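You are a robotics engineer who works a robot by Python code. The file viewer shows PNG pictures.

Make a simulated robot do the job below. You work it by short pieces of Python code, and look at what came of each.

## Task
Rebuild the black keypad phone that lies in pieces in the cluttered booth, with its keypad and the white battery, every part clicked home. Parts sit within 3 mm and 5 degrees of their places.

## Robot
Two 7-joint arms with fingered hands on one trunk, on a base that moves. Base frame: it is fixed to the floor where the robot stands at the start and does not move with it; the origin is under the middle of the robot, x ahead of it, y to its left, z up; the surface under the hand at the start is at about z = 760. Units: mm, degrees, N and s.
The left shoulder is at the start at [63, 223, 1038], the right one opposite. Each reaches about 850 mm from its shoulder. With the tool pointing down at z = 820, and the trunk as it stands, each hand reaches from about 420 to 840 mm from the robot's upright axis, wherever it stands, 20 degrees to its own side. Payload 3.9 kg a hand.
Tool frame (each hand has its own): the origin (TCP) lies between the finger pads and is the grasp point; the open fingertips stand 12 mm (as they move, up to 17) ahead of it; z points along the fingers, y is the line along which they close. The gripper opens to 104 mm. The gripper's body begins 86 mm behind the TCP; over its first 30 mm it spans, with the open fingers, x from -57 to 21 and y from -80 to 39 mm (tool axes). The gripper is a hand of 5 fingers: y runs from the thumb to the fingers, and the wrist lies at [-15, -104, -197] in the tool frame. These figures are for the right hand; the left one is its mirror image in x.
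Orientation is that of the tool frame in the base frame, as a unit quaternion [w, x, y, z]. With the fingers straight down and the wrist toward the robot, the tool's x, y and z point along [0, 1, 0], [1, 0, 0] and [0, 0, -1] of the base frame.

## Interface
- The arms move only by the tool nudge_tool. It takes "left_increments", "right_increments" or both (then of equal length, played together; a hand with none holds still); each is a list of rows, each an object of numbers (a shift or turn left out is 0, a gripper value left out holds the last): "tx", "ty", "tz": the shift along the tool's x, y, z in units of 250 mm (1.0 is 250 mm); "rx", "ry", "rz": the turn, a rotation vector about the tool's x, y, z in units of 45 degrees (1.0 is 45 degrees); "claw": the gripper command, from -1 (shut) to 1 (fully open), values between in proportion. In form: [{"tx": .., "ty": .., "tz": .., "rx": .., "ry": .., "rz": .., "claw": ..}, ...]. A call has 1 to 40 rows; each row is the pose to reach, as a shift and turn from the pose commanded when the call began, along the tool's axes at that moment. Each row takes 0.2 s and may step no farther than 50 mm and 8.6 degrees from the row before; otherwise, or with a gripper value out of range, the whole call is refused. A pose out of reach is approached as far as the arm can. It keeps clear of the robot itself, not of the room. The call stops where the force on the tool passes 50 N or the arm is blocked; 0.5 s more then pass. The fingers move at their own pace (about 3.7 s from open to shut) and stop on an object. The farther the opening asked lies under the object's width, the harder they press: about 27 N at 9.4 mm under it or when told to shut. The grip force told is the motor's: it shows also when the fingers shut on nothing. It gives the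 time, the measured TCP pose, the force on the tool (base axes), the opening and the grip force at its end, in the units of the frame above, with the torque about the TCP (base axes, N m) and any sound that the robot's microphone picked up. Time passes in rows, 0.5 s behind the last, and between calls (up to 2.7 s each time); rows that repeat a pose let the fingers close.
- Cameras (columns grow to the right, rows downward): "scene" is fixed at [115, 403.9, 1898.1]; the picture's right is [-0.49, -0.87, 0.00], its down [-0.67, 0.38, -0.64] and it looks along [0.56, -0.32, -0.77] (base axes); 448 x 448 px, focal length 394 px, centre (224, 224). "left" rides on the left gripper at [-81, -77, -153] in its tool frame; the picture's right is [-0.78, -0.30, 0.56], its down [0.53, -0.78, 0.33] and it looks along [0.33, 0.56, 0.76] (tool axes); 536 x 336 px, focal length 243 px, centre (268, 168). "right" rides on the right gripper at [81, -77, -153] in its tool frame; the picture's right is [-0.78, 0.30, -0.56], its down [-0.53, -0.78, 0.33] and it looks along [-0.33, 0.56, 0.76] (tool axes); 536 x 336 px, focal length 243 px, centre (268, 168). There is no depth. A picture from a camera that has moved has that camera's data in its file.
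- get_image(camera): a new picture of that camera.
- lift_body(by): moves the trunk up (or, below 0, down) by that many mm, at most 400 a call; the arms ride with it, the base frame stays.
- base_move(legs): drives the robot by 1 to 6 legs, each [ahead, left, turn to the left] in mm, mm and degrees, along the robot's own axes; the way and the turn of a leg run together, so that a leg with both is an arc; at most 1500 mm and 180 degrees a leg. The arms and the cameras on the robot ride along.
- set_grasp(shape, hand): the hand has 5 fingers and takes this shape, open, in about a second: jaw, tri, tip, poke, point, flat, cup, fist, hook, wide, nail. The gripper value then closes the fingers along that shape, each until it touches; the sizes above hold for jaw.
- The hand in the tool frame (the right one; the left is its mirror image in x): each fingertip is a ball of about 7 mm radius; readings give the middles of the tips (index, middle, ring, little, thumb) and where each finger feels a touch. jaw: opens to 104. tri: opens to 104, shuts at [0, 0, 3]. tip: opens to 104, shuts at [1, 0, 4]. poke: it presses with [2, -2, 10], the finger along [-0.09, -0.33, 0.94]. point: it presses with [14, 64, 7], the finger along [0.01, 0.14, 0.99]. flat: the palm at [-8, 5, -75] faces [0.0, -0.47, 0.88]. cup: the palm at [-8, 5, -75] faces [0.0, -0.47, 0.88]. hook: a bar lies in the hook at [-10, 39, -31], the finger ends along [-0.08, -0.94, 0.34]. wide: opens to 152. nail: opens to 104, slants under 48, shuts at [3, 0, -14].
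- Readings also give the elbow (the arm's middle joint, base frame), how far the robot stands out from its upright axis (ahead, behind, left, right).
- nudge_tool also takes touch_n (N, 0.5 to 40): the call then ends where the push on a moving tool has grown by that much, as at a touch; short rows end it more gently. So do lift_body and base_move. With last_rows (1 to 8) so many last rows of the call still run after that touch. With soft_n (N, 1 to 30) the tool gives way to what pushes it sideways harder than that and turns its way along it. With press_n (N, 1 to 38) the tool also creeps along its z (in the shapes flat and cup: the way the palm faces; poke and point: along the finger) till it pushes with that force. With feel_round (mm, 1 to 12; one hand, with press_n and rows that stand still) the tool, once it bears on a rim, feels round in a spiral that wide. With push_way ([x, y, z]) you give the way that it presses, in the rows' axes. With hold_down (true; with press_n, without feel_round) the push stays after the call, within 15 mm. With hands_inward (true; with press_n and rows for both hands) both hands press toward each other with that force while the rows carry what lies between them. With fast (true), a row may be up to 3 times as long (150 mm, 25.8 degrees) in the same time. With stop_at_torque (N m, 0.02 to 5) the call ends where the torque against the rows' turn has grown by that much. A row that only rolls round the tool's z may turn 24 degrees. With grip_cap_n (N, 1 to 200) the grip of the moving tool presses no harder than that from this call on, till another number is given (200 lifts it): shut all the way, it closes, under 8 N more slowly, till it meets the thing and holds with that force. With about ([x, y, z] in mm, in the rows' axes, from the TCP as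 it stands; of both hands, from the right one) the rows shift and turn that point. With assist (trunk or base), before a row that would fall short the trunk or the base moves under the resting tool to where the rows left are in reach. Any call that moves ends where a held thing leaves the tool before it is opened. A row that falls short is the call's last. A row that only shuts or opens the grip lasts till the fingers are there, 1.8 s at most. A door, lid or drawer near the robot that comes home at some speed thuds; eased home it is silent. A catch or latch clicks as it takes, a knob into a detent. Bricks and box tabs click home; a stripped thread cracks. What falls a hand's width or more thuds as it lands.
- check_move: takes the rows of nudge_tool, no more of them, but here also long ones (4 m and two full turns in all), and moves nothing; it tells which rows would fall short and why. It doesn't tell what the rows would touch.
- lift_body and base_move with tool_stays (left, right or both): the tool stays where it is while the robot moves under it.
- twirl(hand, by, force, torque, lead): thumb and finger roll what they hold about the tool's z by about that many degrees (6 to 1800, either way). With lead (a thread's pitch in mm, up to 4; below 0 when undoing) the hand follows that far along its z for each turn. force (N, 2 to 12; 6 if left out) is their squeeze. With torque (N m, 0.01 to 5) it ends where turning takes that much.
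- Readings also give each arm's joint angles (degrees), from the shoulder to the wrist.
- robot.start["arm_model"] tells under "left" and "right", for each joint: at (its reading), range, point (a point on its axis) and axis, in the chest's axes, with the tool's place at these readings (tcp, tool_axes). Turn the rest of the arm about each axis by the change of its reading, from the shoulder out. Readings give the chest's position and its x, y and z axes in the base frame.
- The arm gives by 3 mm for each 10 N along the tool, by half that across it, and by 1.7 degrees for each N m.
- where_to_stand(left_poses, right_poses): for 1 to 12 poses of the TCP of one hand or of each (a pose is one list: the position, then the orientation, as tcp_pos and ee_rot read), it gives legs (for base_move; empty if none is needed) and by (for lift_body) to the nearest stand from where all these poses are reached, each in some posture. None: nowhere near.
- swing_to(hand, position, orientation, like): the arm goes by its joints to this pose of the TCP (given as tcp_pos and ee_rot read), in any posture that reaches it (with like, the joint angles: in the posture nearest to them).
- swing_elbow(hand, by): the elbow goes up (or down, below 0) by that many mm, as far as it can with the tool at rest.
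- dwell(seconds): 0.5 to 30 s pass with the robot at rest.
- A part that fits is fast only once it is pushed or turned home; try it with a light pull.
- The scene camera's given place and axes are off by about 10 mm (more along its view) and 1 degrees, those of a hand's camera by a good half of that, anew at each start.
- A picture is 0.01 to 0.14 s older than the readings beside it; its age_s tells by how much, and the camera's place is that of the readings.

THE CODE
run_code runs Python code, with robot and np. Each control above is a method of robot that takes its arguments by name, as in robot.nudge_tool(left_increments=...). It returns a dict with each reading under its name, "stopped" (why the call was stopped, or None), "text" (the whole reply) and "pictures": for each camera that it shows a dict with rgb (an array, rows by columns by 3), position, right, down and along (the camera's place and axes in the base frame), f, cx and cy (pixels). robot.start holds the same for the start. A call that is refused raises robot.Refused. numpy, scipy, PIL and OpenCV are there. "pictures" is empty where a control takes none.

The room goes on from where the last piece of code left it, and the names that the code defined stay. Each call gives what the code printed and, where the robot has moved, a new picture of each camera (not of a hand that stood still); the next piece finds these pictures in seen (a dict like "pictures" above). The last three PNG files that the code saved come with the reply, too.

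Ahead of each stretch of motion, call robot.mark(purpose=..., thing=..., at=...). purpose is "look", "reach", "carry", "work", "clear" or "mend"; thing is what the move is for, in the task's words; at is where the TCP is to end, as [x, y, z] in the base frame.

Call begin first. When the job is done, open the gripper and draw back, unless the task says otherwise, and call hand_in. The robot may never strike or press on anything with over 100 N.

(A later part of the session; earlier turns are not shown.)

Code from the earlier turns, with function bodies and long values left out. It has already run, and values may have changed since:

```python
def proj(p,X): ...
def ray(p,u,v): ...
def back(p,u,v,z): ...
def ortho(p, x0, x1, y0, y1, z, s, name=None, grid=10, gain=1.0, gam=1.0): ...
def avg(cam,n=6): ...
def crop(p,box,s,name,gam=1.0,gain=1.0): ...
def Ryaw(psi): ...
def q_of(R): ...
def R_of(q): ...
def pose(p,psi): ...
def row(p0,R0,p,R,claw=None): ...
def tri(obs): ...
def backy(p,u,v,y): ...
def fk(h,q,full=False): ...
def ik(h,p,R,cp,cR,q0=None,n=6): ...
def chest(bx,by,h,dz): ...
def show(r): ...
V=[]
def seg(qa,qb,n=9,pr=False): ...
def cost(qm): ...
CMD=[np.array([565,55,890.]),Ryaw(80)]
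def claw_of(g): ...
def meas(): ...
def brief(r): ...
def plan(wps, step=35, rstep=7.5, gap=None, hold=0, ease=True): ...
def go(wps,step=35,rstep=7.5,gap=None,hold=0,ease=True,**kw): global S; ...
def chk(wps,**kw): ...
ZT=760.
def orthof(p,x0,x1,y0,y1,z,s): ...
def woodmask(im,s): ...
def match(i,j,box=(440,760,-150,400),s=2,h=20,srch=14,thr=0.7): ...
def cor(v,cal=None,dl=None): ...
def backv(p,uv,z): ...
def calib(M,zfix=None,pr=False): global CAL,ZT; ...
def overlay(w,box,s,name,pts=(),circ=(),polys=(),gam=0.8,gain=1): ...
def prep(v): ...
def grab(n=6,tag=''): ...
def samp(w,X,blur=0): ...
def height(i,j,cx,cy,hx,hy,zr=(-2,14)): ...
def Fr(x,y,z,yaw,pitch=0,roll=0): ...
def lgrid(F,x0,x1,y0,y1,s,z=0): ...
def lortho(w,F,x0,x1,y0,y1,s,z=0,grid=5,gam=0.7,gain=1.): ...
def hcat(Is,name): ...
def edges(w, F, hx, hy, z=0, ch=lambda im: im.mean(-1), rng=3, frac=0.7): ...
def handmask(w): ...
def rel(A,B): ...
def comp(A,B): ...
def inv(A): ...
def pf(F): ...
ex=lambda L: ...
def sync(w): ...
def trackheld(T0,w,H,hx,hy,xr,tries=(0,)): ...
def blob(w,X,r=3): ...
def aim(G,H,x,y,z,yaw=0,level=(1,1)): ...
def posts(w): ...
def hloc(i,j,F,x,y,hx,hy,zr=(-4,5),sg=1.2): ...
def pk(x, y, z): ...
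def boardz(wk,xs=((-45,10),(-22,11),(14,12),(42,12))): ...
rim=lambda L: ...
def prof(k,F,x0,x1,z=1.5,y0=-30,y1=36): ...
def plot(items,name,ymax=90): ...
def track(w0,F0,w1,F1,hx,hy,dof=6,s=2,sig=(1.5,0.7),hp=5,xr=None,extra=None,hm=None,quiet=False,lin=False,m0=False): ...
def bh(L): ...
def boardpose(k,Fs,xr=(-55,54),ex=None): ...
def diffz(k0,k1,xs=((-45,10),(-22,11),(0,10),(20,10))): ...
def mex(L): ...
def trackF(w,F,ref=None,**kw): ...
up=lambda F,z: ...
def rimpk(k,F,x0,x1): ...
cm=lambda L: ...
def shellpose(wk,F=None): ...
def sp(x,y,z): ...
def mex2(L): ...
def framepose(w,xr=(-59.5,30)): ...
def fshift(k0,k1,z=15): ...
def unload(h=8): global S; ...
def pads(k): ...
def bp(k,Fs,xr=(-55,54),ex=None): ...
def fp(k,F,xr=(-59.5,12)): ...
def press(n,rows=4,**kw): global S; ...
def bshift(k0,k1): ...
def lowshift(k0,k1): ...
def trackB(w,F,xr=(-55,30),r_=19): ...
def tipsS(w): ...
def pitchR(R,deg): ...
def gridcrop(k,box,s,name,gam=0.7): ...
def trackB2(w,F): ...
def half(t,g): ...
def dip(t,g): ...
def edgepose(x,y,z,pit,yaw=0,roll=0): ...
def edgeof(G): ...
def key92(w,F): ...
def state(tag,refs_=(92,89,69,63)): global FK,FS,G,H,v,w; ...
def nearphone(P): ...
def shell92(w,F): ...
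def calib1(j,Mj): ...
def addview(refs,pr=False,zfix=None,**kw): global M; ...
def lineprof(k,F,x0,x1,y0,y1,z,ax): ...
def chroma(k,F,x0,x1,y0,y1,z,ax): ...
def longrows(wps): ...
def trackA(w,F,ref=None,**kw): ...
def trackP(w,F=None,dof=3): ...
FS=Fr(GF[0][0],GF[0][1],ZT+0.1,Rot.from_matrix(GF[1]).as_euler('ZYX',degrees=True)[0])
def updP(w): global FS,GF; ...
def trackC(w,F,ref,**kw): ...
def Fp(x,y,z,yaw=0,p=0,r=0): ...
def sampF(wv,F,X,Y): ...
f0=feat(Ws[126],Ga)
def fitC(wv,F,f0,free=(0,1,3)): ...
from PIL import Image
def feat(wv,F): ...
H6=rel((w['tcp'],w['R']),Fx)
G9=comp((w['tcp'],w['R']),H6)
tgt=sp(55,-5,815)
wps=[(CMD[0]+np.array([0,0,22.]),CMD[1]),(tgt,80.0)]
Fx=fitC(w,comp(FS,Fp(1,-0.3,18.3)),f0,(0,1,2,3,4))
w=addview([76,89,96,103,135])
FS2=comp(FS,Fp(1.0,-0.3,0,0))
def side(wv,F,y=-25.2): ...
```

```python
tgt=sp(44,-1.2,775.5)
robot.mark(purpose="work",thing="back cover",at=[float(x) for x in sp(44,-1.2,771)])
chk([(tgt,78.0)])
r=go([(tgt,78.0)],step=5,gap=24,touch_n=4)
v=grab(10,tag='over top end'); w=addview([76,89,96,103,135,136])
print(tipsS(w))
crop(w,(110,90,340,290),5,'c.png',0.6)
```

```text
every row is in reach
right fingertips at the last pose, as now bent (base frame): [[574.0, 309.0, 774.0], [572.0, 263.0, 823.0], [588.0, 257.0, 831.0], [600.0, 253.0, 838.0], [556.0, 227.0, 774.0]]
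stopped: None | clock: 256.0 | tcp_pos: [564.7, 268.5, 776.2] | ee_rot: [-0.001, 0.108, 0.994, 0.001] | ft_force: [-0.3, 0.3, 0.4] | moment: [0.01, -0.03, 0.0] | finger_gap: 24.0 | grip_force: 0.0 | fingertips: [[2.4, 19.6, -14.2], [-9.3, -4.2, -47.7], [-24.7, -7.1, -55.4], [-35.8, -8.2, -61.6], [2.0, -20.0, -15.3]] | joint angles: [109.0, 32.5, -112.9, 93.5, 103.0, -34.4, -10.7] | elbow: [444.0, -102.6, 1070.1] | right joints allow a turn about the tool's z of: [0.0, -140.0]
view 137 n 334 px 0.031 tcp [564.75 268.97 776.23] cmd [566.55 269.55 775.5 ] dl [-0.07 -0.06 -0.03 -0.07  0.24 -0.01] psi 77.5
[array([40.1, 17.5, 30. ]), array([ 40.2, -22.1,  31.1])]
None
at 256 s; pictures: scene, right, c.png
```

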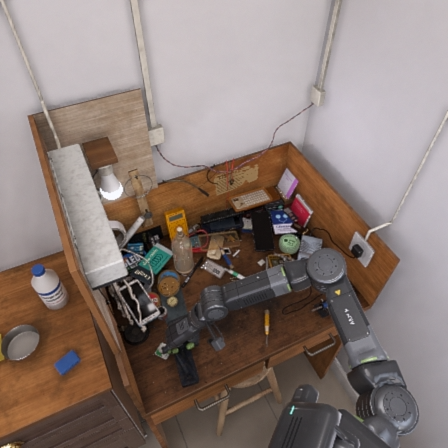

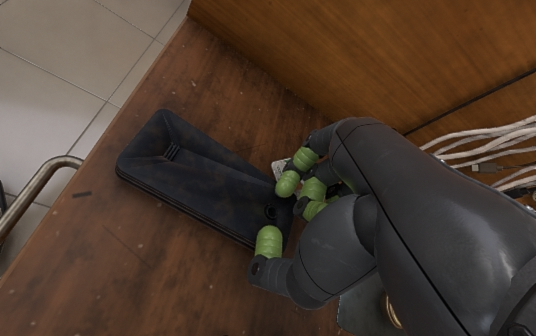

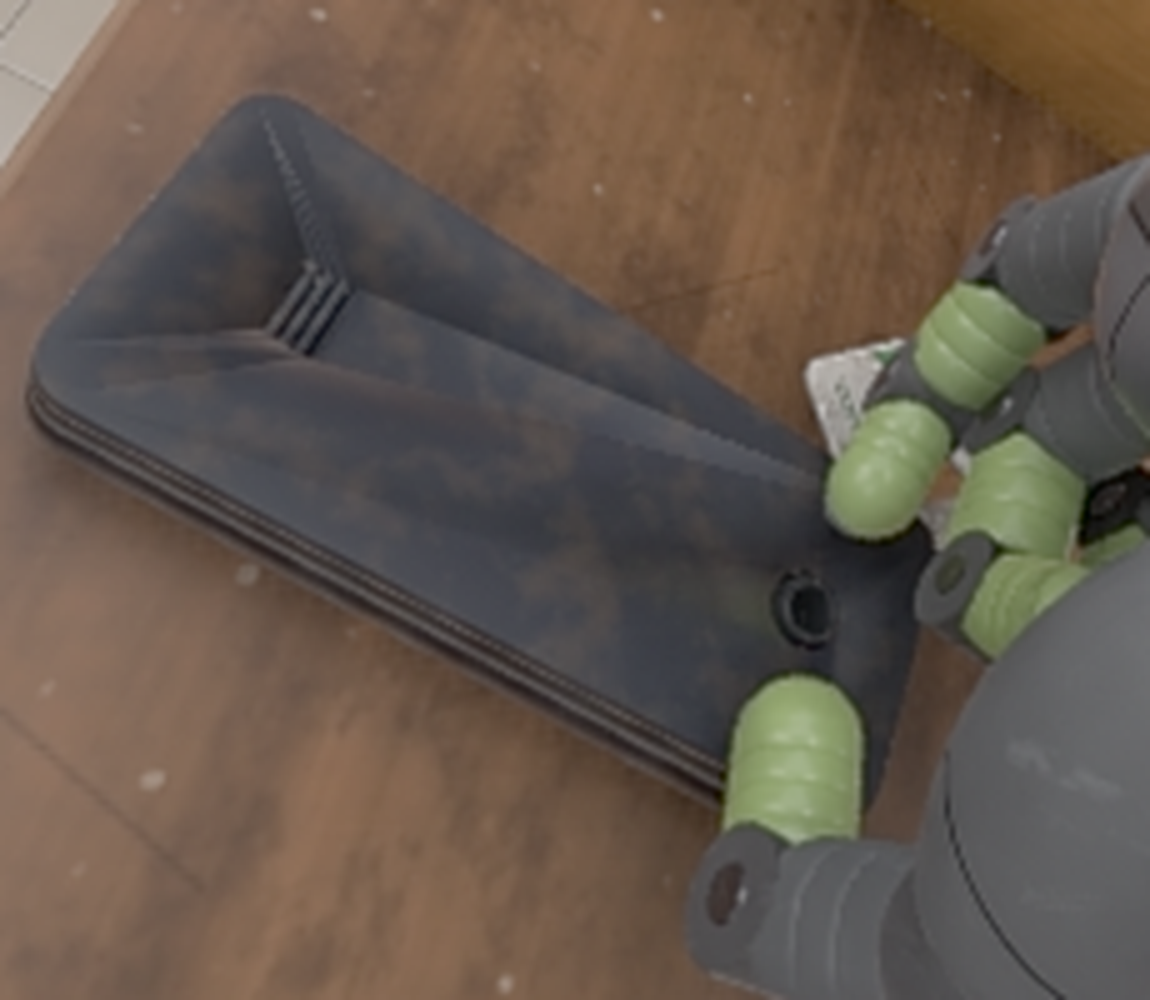

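```python
Ft=comp(FS2,Fp(0,0,18.3))
for x in (-45,-20,5,25,40): print(x, hloc(136,137,Ft,x,0,9,9 if x>30 else 14))
sync(w)
r=go([(sp(45,0,773.8),78.0)],step=3,gap=18,grip_cap_n=12)
r=press(18,rows=6)
v=grab(10,tag='top end pressed'); w=addview([76,89,96,103,136,137])
print(tipsS(w))
Image.fromarray(np.vstack([side(cor(V[136]),FS2),side(cor(V[137]),FS2),side(w,FS2)])).save('d.png')
crop(w,(110,90,340,290),5,'c.png',0.6)
```

```text
-45 18.85(0.93)
-20 19.10(0.96)
5 19.05(0.97)
25 18.65(0.70)
40 21.05(0.70)
stopped: None | clock: 256.9 | tcp_pos: [567.8, 270.8, 772.8] | ee_rot: [-0.001, 0.105, 0.995, -0.001] | ft_force: [0.1, 0.3, 0.0] | moment: [-0.02, -0.01, 0.0] | finger_gap: 19.5 | grip_force: 3.2 | fingertips: [[3.3, 15.5, -14.6], [-8.4, -3.1, -48.1], [-25.1, -6.4, -56.4], [-35.8, -8.2, -61.6], [1.8, -16.3, -16.5]] | joint angles: [108.0, 32.1, -112.2, 92.1, 104.0, -35.0, -12.7] | elbow: [444.7, -102.5, 1065.8] | right joints allow a turn about the tool's z of: [10.0, -140.0]
stopped: None | clock: 258.7 | tcp_pos: [568.1, 271.3, 771.8] | ee_rot: [0.001, 0.104, 0.995, 0.005] | ft_force: [0.1, -2.2, 19.0] | mean force: [-0.85, -2.65, 14.53] | moment: [-0.03, 0.06, 0.02] | finger_gap: 16.9 | grip_force: 0.0 | fingertips: [[3.2, 15.5, -13.6], [-9.1, -4.5, -46.3], [-25.5, -7.1, -55.7], [-35.8, -8.2, -61.6], [2.1, -17.7, -15.1]] | touch: [[6.5, 13.7, -7.6], -, -, -, [1.1, -15.3, -8.6]] | joint angles: [107.1, 32.0, -111.7, 91.5, 103.8, -34.5, -13.3] | elbow: [445.9, -101.0, 1063.6] | right joints allow a turn about the tool's z of: [0.0, -140.0]
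view 138 n 329 px 0.031 tcp [568.86 271.87 771.26] cmd [567.78 270.51 773.8 ] dl [ 0.04 -0.04 -0.01  0.05  0.33 -0.45] psi 78.08
[array([42.5, 16.9, 24.6]), array([ 43.7, -16.3,  25.8])]
None
at 259 s; pictures: scene, right, d.png, c.png
```

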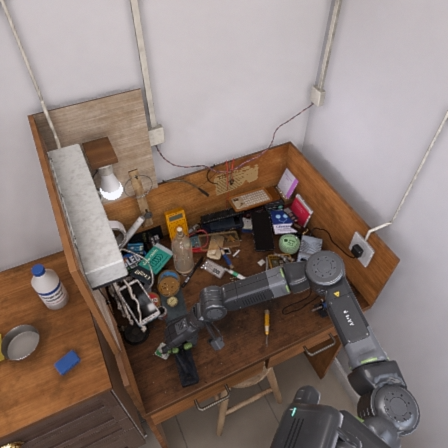

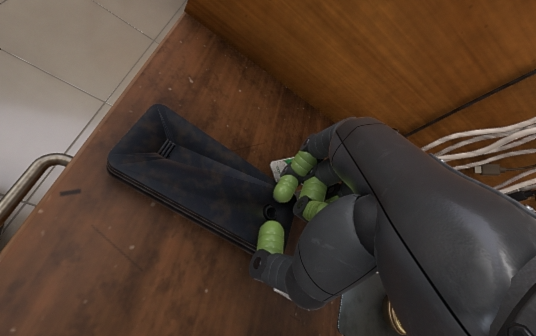

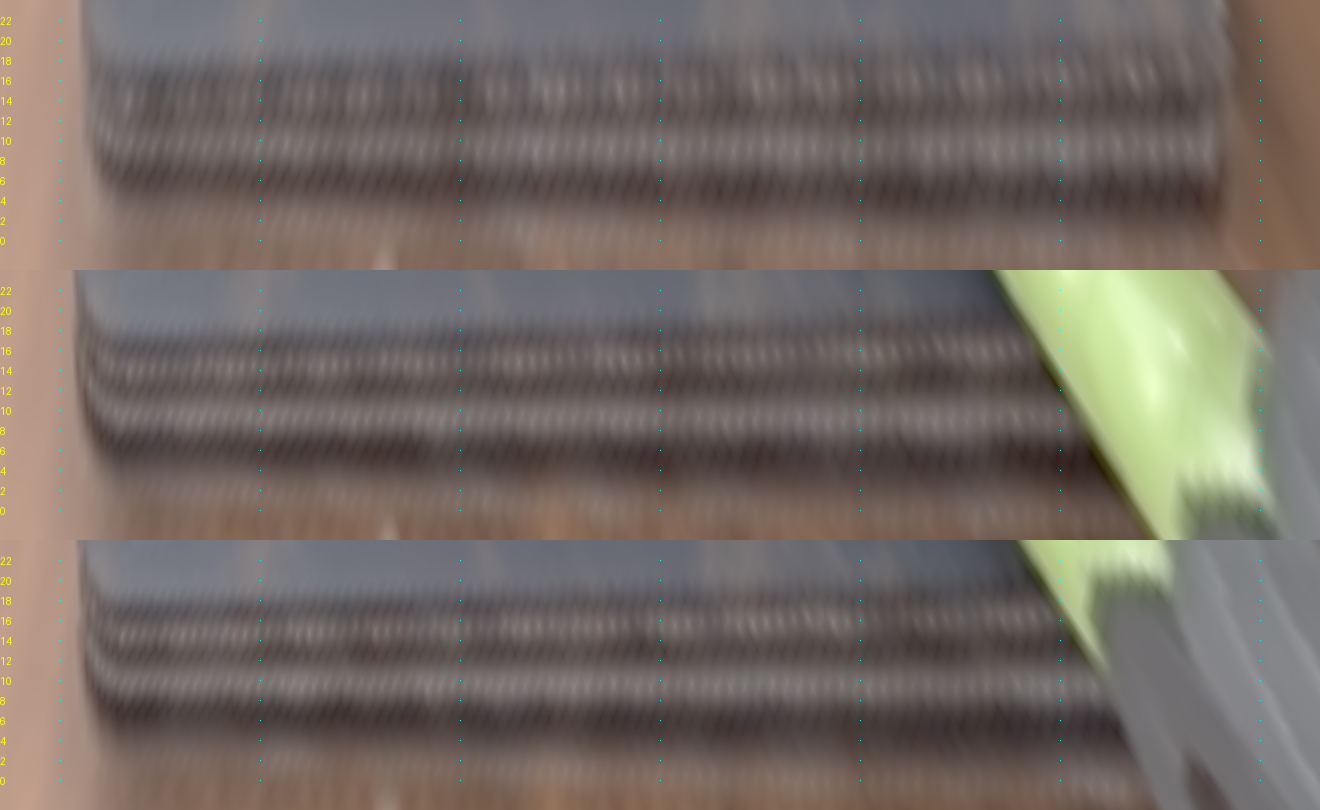

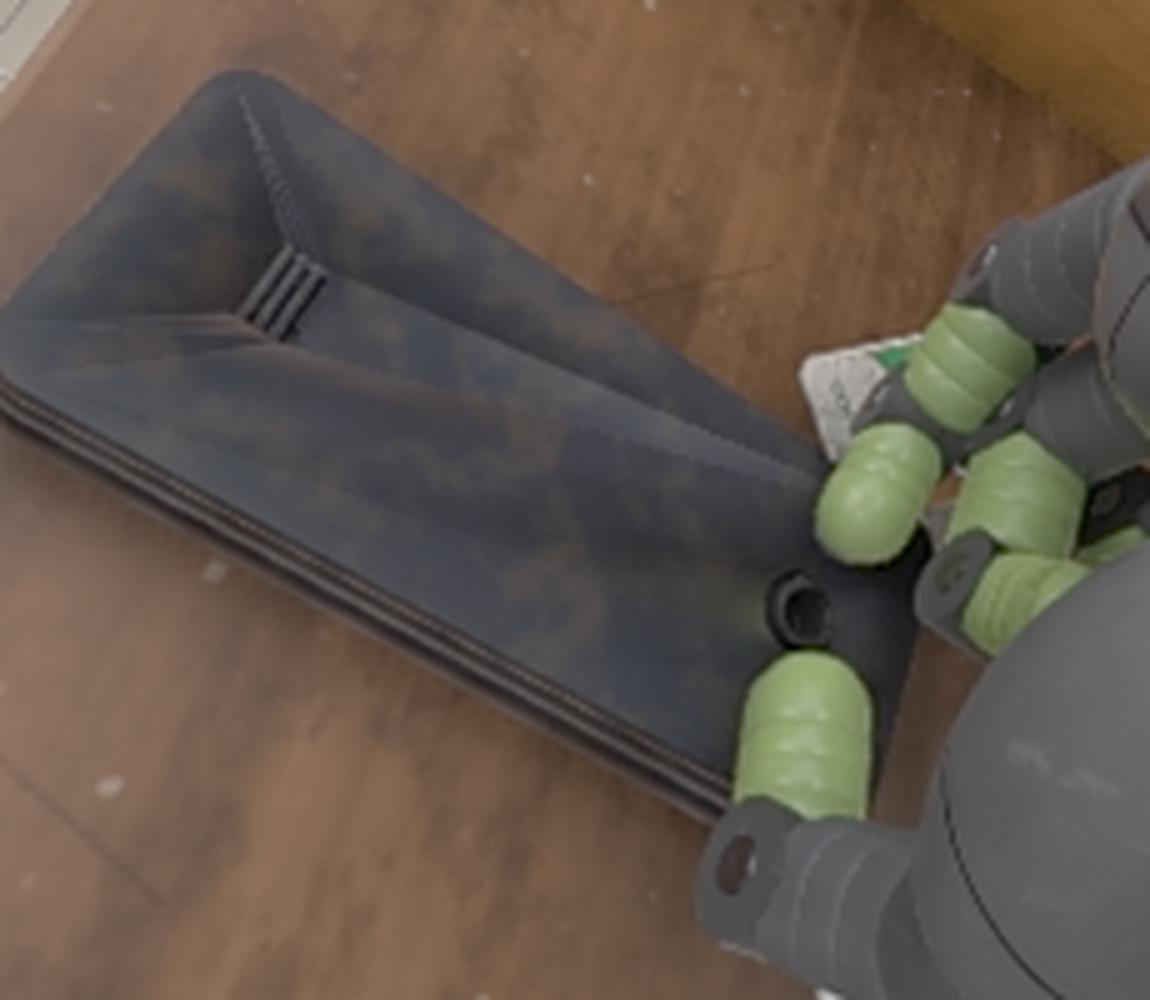

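```python
for i in range(100,123): print(i,V[i].get('tag'),np.round(cor(V[i])['tcp']))
```

```text
100 board hover 3 [523. 282. 766.]
101 board press 3 [523. 284. 759.]
102 board unloaded 3 [521. 282. 767.]
103 board latched [565. 276. 772.]
104 frame astride 2 [688. 151. 770.]
105 frame shut 2 [690. 152. 757.]
106 frame over shell 2 [519. 284. 784.]
107 frame near 3 [521. 283. 771.]
108 frame on 3 [520. 282. 769.]
109 frame press 3 [521. 283. 764.]
110 frame pull 3 [520. 283. 769.]
111 frame released 3 [521. 280. 768.]
112 battery hover [568. 113. 778.]
113 battery shut [572. 114. 755.]
114 battery over bay [523. 280. 779.]
115 battery near [521. 282. 771.]
116 battery at mouth [523. 281. 770.]
117 battery at mouth2 [523. 282. 770.]
118 battery released [523. 283. 770.]
119 battery press [530. 280. 767.]
120 battery press 24 [531. 281. 766.]
121 battery unloaded [530. 278. 773.]
122 battery check [527. 276. 792.]
at 259 s; pictures: none, as the robot has not moved
```

```python
hcat([lortho(cor(V[111]),FS,-64,50,-28,28,8,z=14.2,gam=0.55),lortho(cor(V[122]),FS,-64,50,-28,28,8,z=14.2,gam=0.55)],'d.png')
crop(cor(V[112]),(170,120,340,290),6,'c.png',0.7)
crop(cor(V[122]),(170,120,340,290),6,'e.png',0.6)
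```

```text
at 259 s; pictures: d.png, c.png, e.png
```

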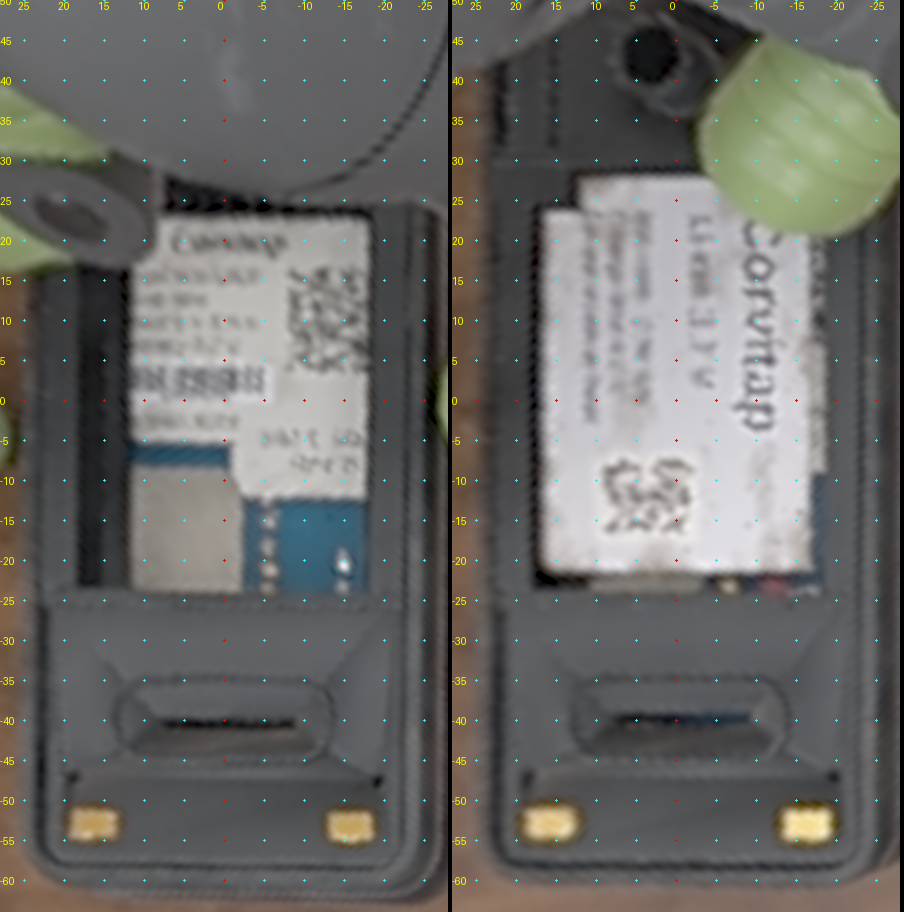

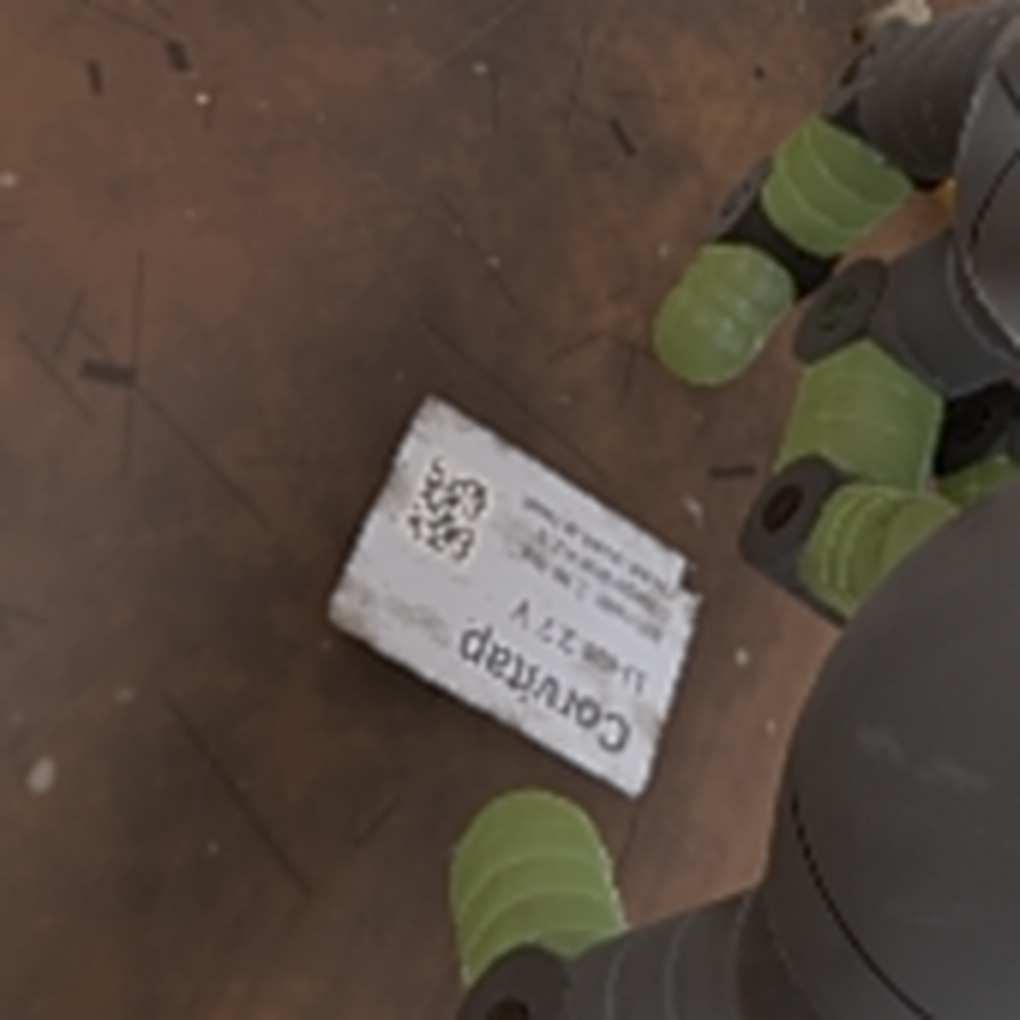

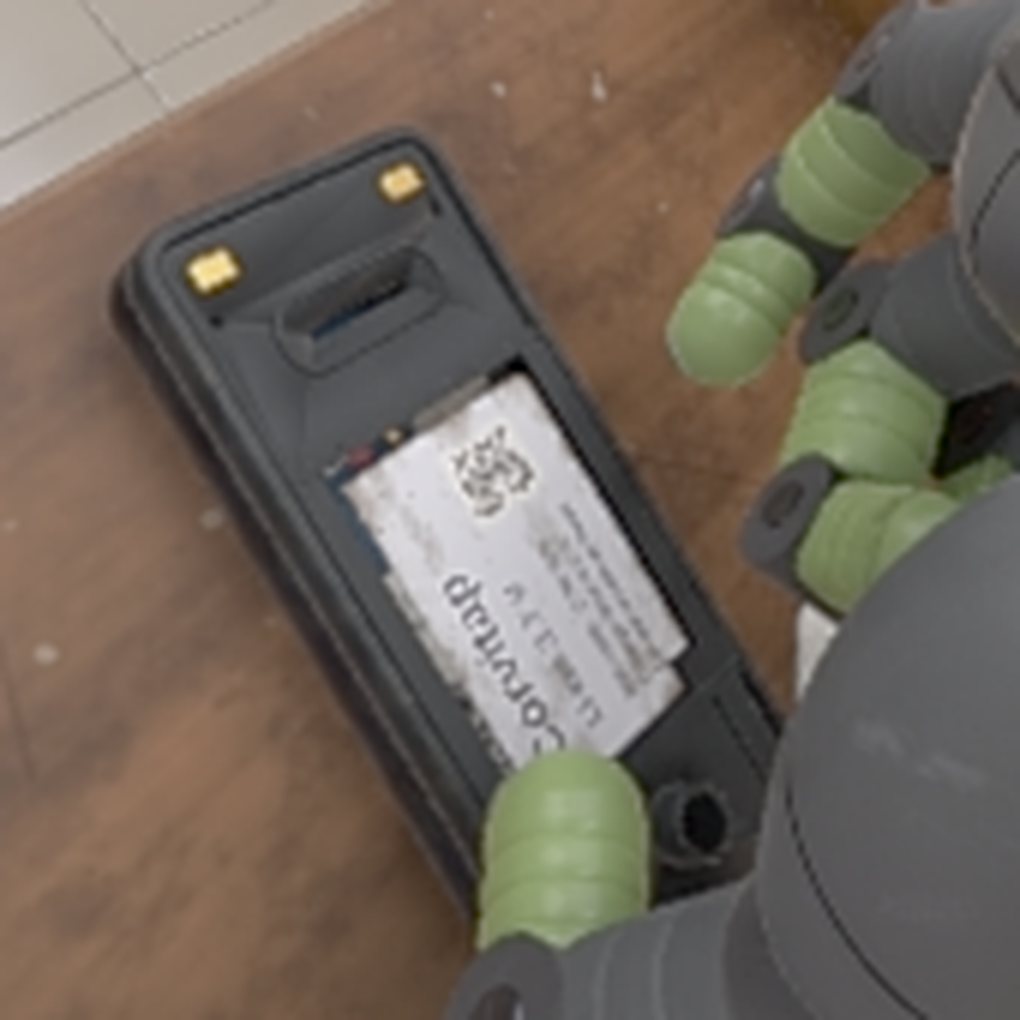

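```python
sync(w); top=CMD[0].copy(); CMD[0]=CMD[0]-np.array([0,0,0.52*19])
end=np.array([555.,235.,880.])
robot.mark(purpose="clear",thing="phone",at=[float(x) for x in end])
wps=[(top+np.array([0,0,20.]),78.0,10),(end,82.0,18)]
chk(wps)
r=go(wps,step=18,gap=104,grip_cap_n=200)
v=grab(16,tag='final'); 
crop(cor(V[-1]),(100,110,330,300),5,'c.png',0.6)
sc=robot.get_image(camera='scene')['pictures']['scene']['rgb']; s0=robot.start['pictures']['scene']['rgb']
Image.fromarray(np.hstack([np.asarray(s0)[150:430,70:380],np.asarray(sc)[150:430,70:380]]).astype(np.uint8)).resize((620*3,280*3),Image.LANCZOS).save('d.png')
```

```text
every row is in reach
right fingertips at the last pose, as now bent (base frame): [[553.0, 250.0, 894.0], [563.0, 230.0, 927.0], [578.0, 225.0, 935.0], [589.0, 222.0, 942.0], [550.0, 218.0, 895.0]]
stopped: None | clock: 261.2 | tcp_pos: [554.0, 234.4, 880.4] | ee_rot: [0.001, 0.069, 0.998, -0.005] | ft_force: [-0.3, 0.5, 0.4] | moment: [0.02, -0.03, -0.01] | finger_gap: 92.8 | grip_force: 0.0 | fingertips: [[0.0, 59.2, 2.9], [-9.1, -4.5, -46.3], [-25.5, -7.1, -55.7], [-35.8, -8.2, -61.6], [-0.1, -60.6, 0.8]] | joint angles: [116.6, 39.7, -104.7, 97.2, 112.4, -49.1, -18.7] | elbow: [421.2, -144.7, 1106.9] | right joints allow a turn about the tool's z of: [200.0, -140.0]
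at 264 s; pictures: scene, right, c.png, d.png
```

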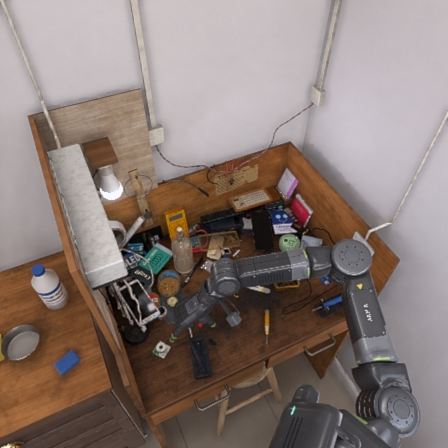

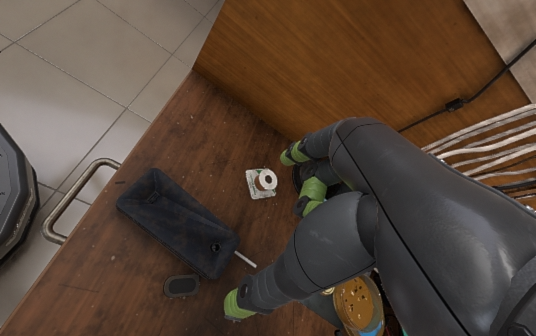

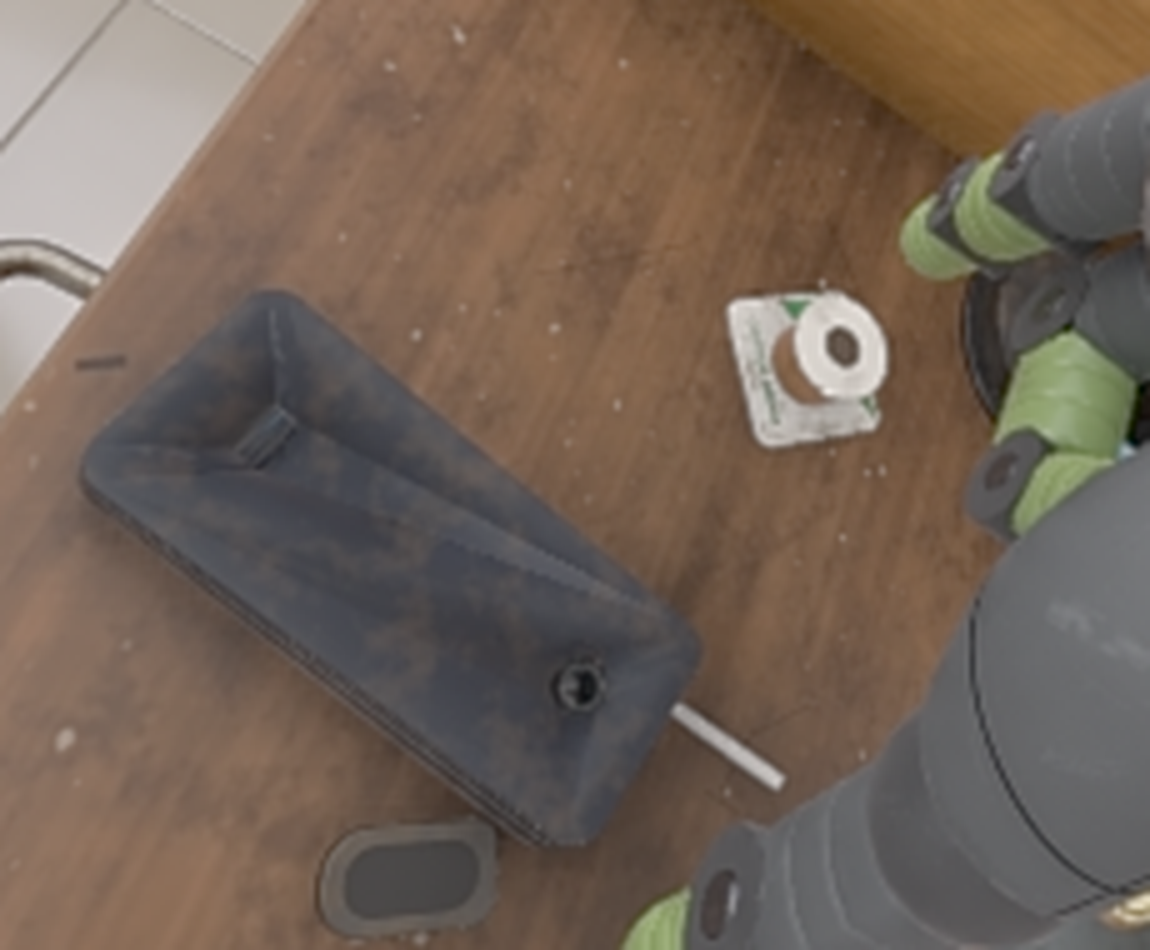

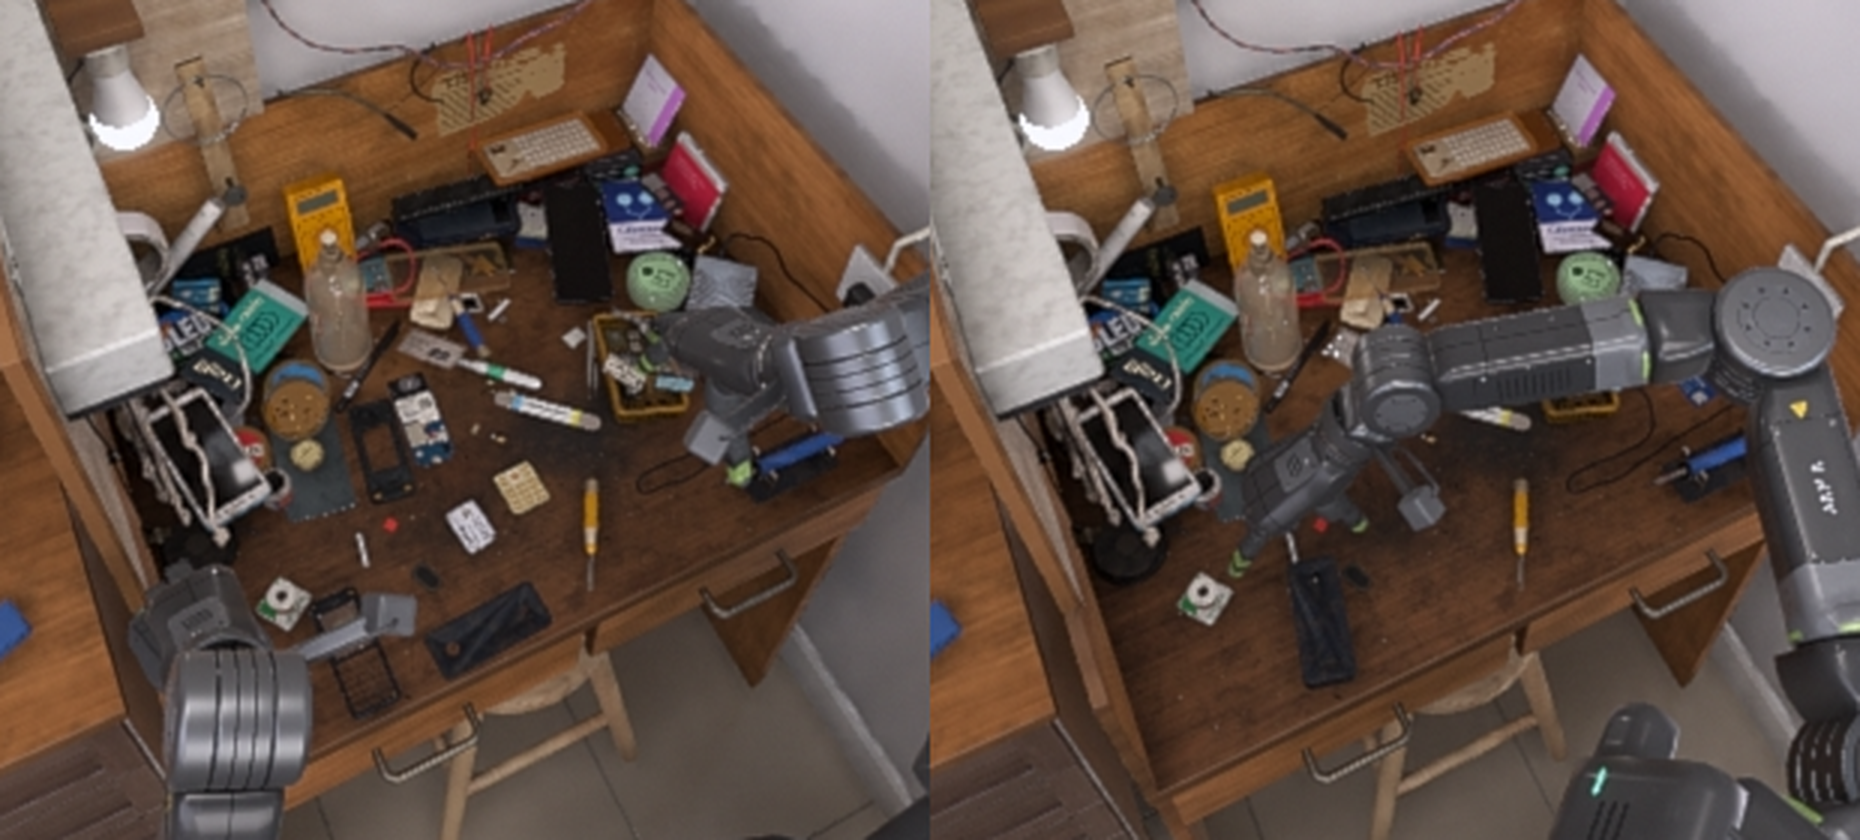

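```python
print(r['text'])
w=addview([76,89,96,103,68,135,136,137,122])
F0=(np.array([540.,240.,ZT]),np.eye(3))
hcat([lortho(cor(V[136]),F0,-110,110,-90,110,3.5,gam=0.6,grid=20),lortho(w,F0,-110,110,-90,110,3.5,gam=0.6,grid=20)],'d.png')
hcat([lortho(w,F0,-110,70,-70,60,6,z=18.6,gam=0.6,grid=10)],'c.png')
```

```text
clock: 261.2
left_tcp_pos: [371.2, 665.9, 1057.2]
left_ee_rot: [0.0, 0.624, 0.781, -0.001]
left_ft_force: [0.1, -0.2, 0.6]
left_moment: [-0.01, 0.01, 0.04]
left_finger_gap: 103.7
left_grip_force: 0.0
left_shape: jaw
left_fingertips: [[-6.3, 57.9, 2.6], [10.9, 59.0, 4.0], [27.9, 60.0, 0.4], [42.9, 57.5, -18.9], [-0.3, -59.7, 1.2]]
left_joint angles: [81.2, 63.3, -16.7, 110.5, 74.7, -115.4, 28.8]
left_elbow: [115.6, 742.1, 1011.8]
right_tcp_pos: [554.0, 234.4, 880.4]
right_ee_rot: [0.001, 0.069, 0.998, -0.005]
right_ft_force: [-0.3, 0.5, 0.4]
right_moment: [0.02, -0.03, -0.01]
right_finger_gap: 92.8
right_grip_force: 0.0
right_shape: nail
right_fingertips: [[0.0, 59.2, 2.9], [-9.1, -4.5, -46.3], [-25.5, -7.1, -55.7], [-35.8, -8.2, -61.6], [-0.1, -60.6, 0.8]]
right_joint angles: [116.6, 39.7, -104.7, 97.2, 112.4, -49.1, -18.7]
right_elbow: [421.2, -144.7, 1106.9]
right joints allow a turn about the tool's z of: [200.0, -140.0]
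trunk travel left (down, up): [-163.0, 228.0]
robot x, y, heading: [20.8, 197.1, 12.5]
stands out: [597.0, 427.0, 592.0, 490.0]
chest position: [45.7, 203.1, 1044.7]
chest axes: [[0.9591, 0.2137, -0.1859], [-0.2176, 0.976, -0.0009], [0.1812, 0.0414, 0.9826]]
view 139 n 356 px 0.024 tcp [555.44 234.44 879.92] cmd [555. 235. 880.] dl [-0.09 -0.05  0.02  0.86  0.27 -0.3 ] psi 82.14
at 264 s; pictures: d.png, c.png
```

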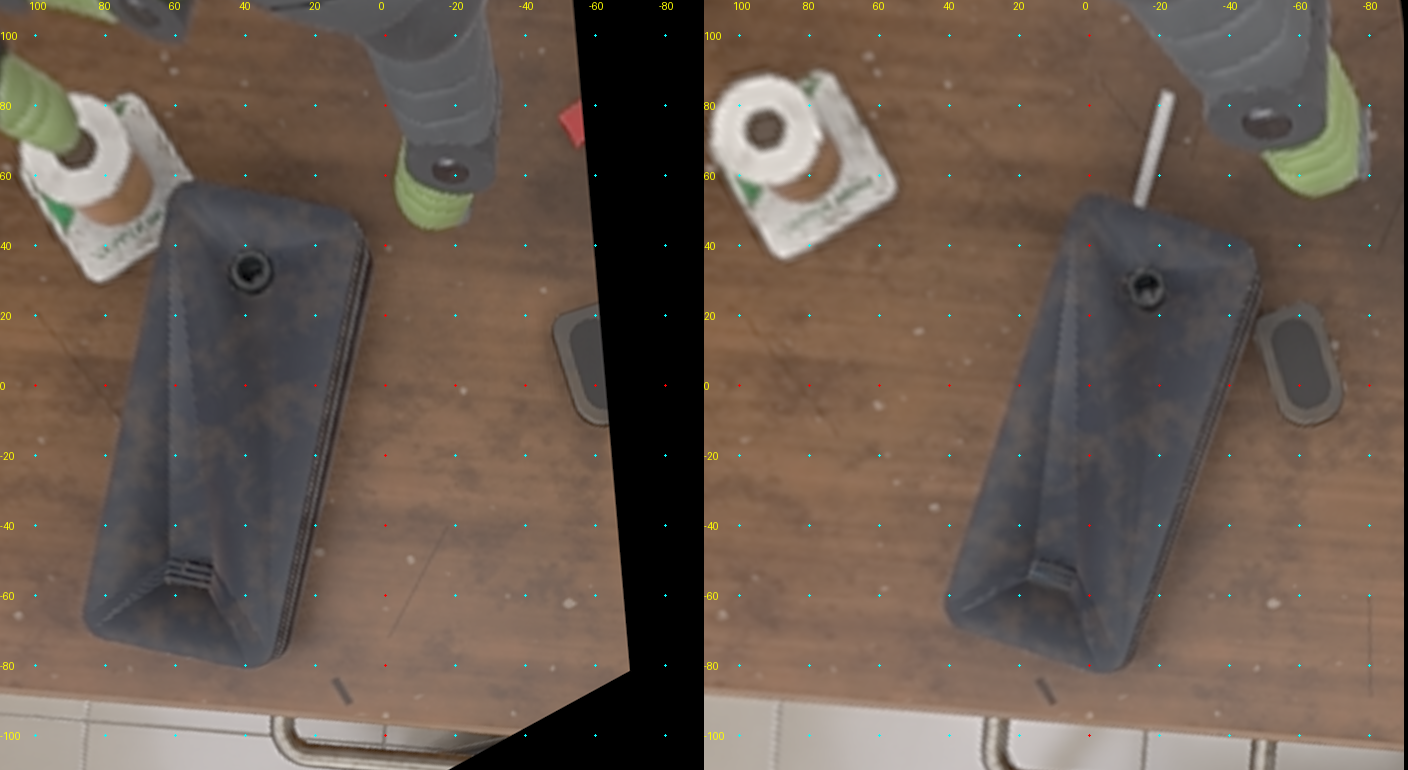

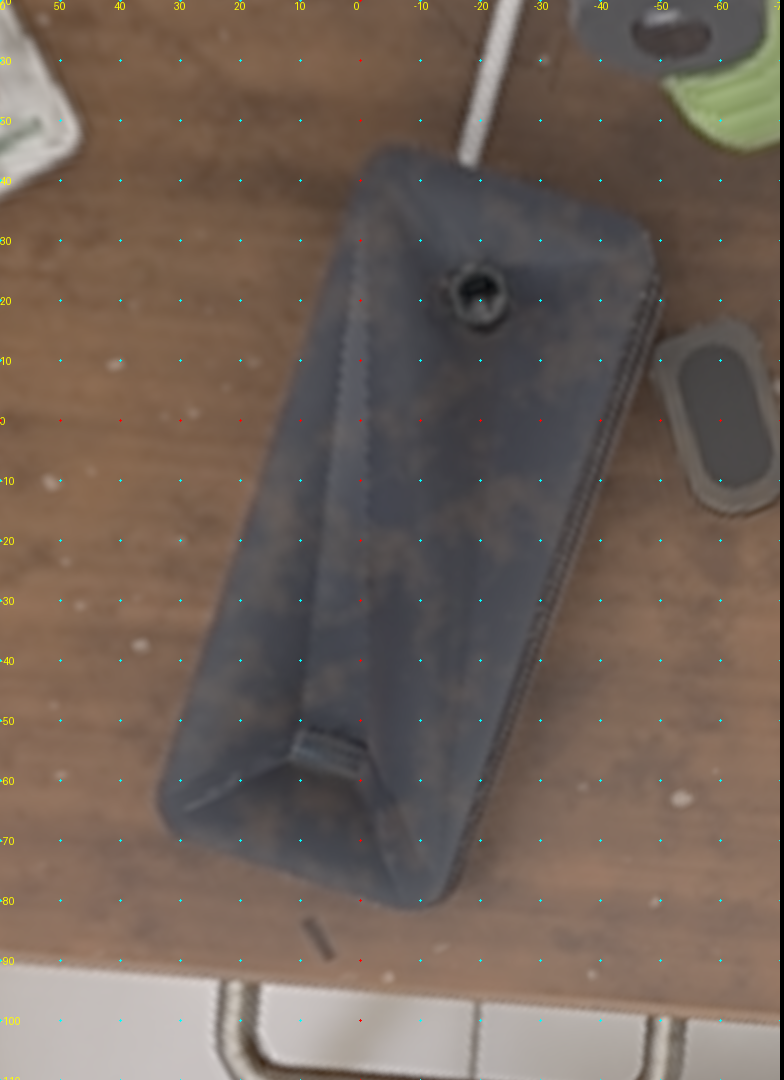

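```python
Fref=comp(FS2,Fp(0,0,18.8))
Fn=Fp(522.7,232.6,ZT+18.9,-18.0)
XC,YC=np.meshgrid(np.arange(-58,58,0.5),np.arange(-22.5,22.6,0.5),indexing='ij'); MC=np.ones_like(XC,bool)
f136=feat(cor(V[136]),Fref)
for fr in ((0,1,3),(0,1,2,3),(0,1,2,3,4,5)):
    Fx=fitC(w,Fn,f136,fr); print(pf(Fx))
    if len(fr)==3: Fn=Fx
hcat([lortho(cor(V[136]),Fref,-66,66,-32,32,7,gam=0.5),lortho(w,Fn,-66,66,-32,32,7,gam=0.5)],'c.png')
for i in range(0,16): print(i,V[i].get('tag'),np.round(cor(V[i])['tcp']))
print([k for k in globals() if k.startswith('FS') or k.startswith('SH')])
```

```text
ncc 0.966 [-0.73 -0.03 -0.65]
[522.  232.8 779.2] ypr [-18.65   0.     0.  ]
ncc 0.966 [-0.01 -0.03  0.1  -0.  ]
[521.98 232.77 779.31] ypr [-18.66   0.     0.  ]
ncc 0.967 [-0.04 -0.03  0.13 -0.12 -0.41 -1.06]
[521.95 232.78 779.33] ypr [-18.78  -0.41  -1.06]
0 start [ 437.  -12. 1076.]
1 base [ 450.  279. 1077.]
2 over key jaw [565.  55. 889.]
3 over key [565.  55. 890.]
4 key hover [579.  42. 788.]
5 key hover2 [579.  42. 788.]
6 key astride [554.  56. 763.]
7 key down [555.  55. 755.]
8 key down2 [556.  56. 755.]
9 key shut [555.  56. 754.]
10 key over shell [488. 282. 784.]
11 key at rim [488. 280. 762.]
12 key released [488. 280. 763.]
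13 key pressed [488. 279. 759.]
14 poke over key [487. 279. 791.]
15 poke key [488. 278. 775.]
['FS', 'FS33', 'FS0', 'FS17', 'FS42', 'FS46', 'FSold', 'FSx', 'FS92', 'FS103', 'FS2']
at 264 s; pictures: c.png
```

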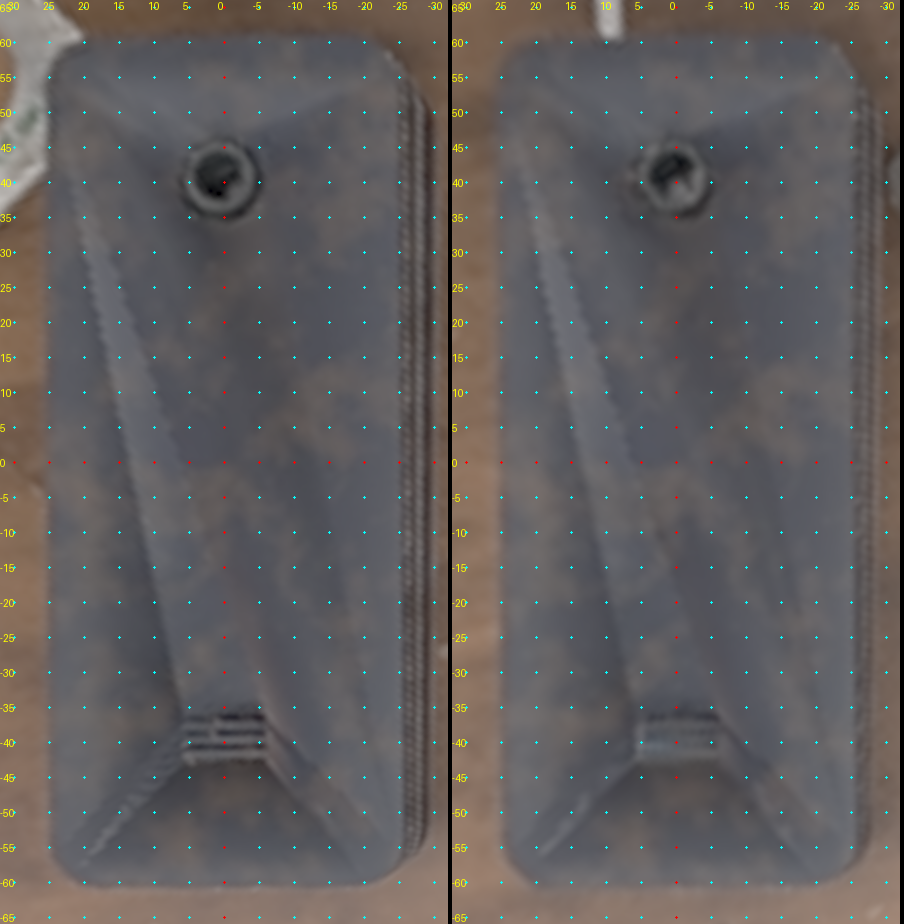

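```python
for k in ('FS0','FS17','FS33'): print(k,pf(globals()[k]), np.linalg.norm(globals()[k][0][:2]-Fn[0][:2]))
hcat([lortho(cor(V[1]),F0,-110,110,-90,110,3.5,gam=0.6,grid=20),lortho(w,F0,-110,110,-90,110,3.5,gam=0.6,grid=20)],'d.png')
print(robot.get_image(camera='right')['text'])
```

```text
FS0 [515.7  276.5  760.42] ypr [-4.5  0.   0. ] 44.15473776759627
FS17 [515.74 277.   760.42] ypr [-5.  0.  0.] 44.64263477177243
FS33 [514.93 277.47 760.42] ypr [-5.  0.  0.] 45.230402387654365
taken
at 266 s; pictures: d.png
```

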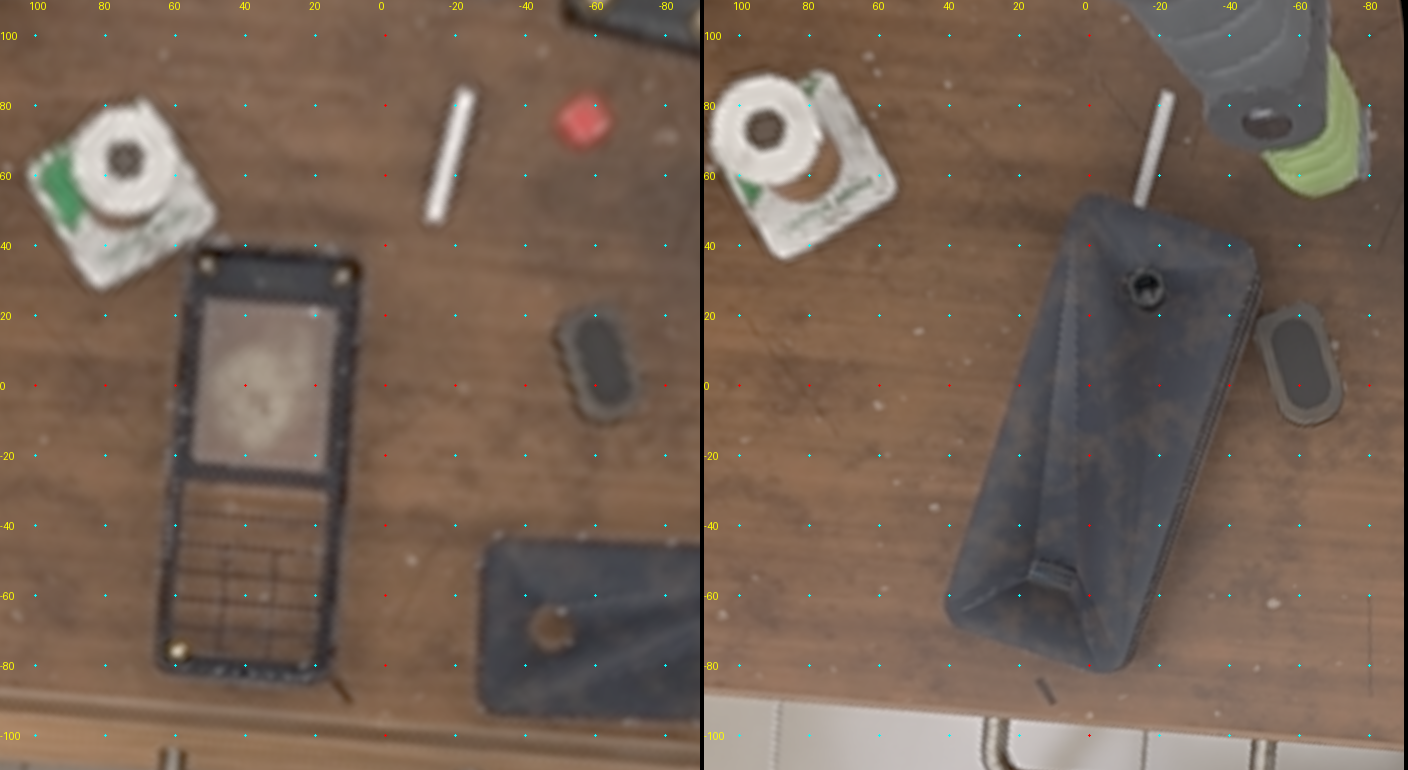

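```python
r=robot.dwell(seconds=0.5)
print('\n'.join(l for l in r['text'].splitlines() if any(k in l for k in ('heard','gap','tcp_pos','force','touch'))))
```

```text
left_tcp_pos: [371.2, 665.9, 1057.1]
left_ft_force: [-0.9, 0.6, -0.8]
left_mean force: [-0.12, -0.01, 0.19]
left_finger_gap: 103.7
left_grip_force: 0.0
right_tcp_pos: [554.1, 234.5, 880.5]
right_ft_force: [-0.2, 0.3, -0.4]
right_mean force: [0.18, -0.2, 0.1]
right_finger_gap: 92.8
right_grip_force: 0.0
at 269 s; pictures: scene
```

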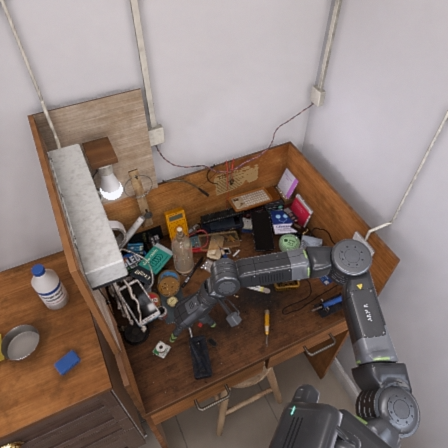

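Request:
hand_in()

```text
Handed in.
```

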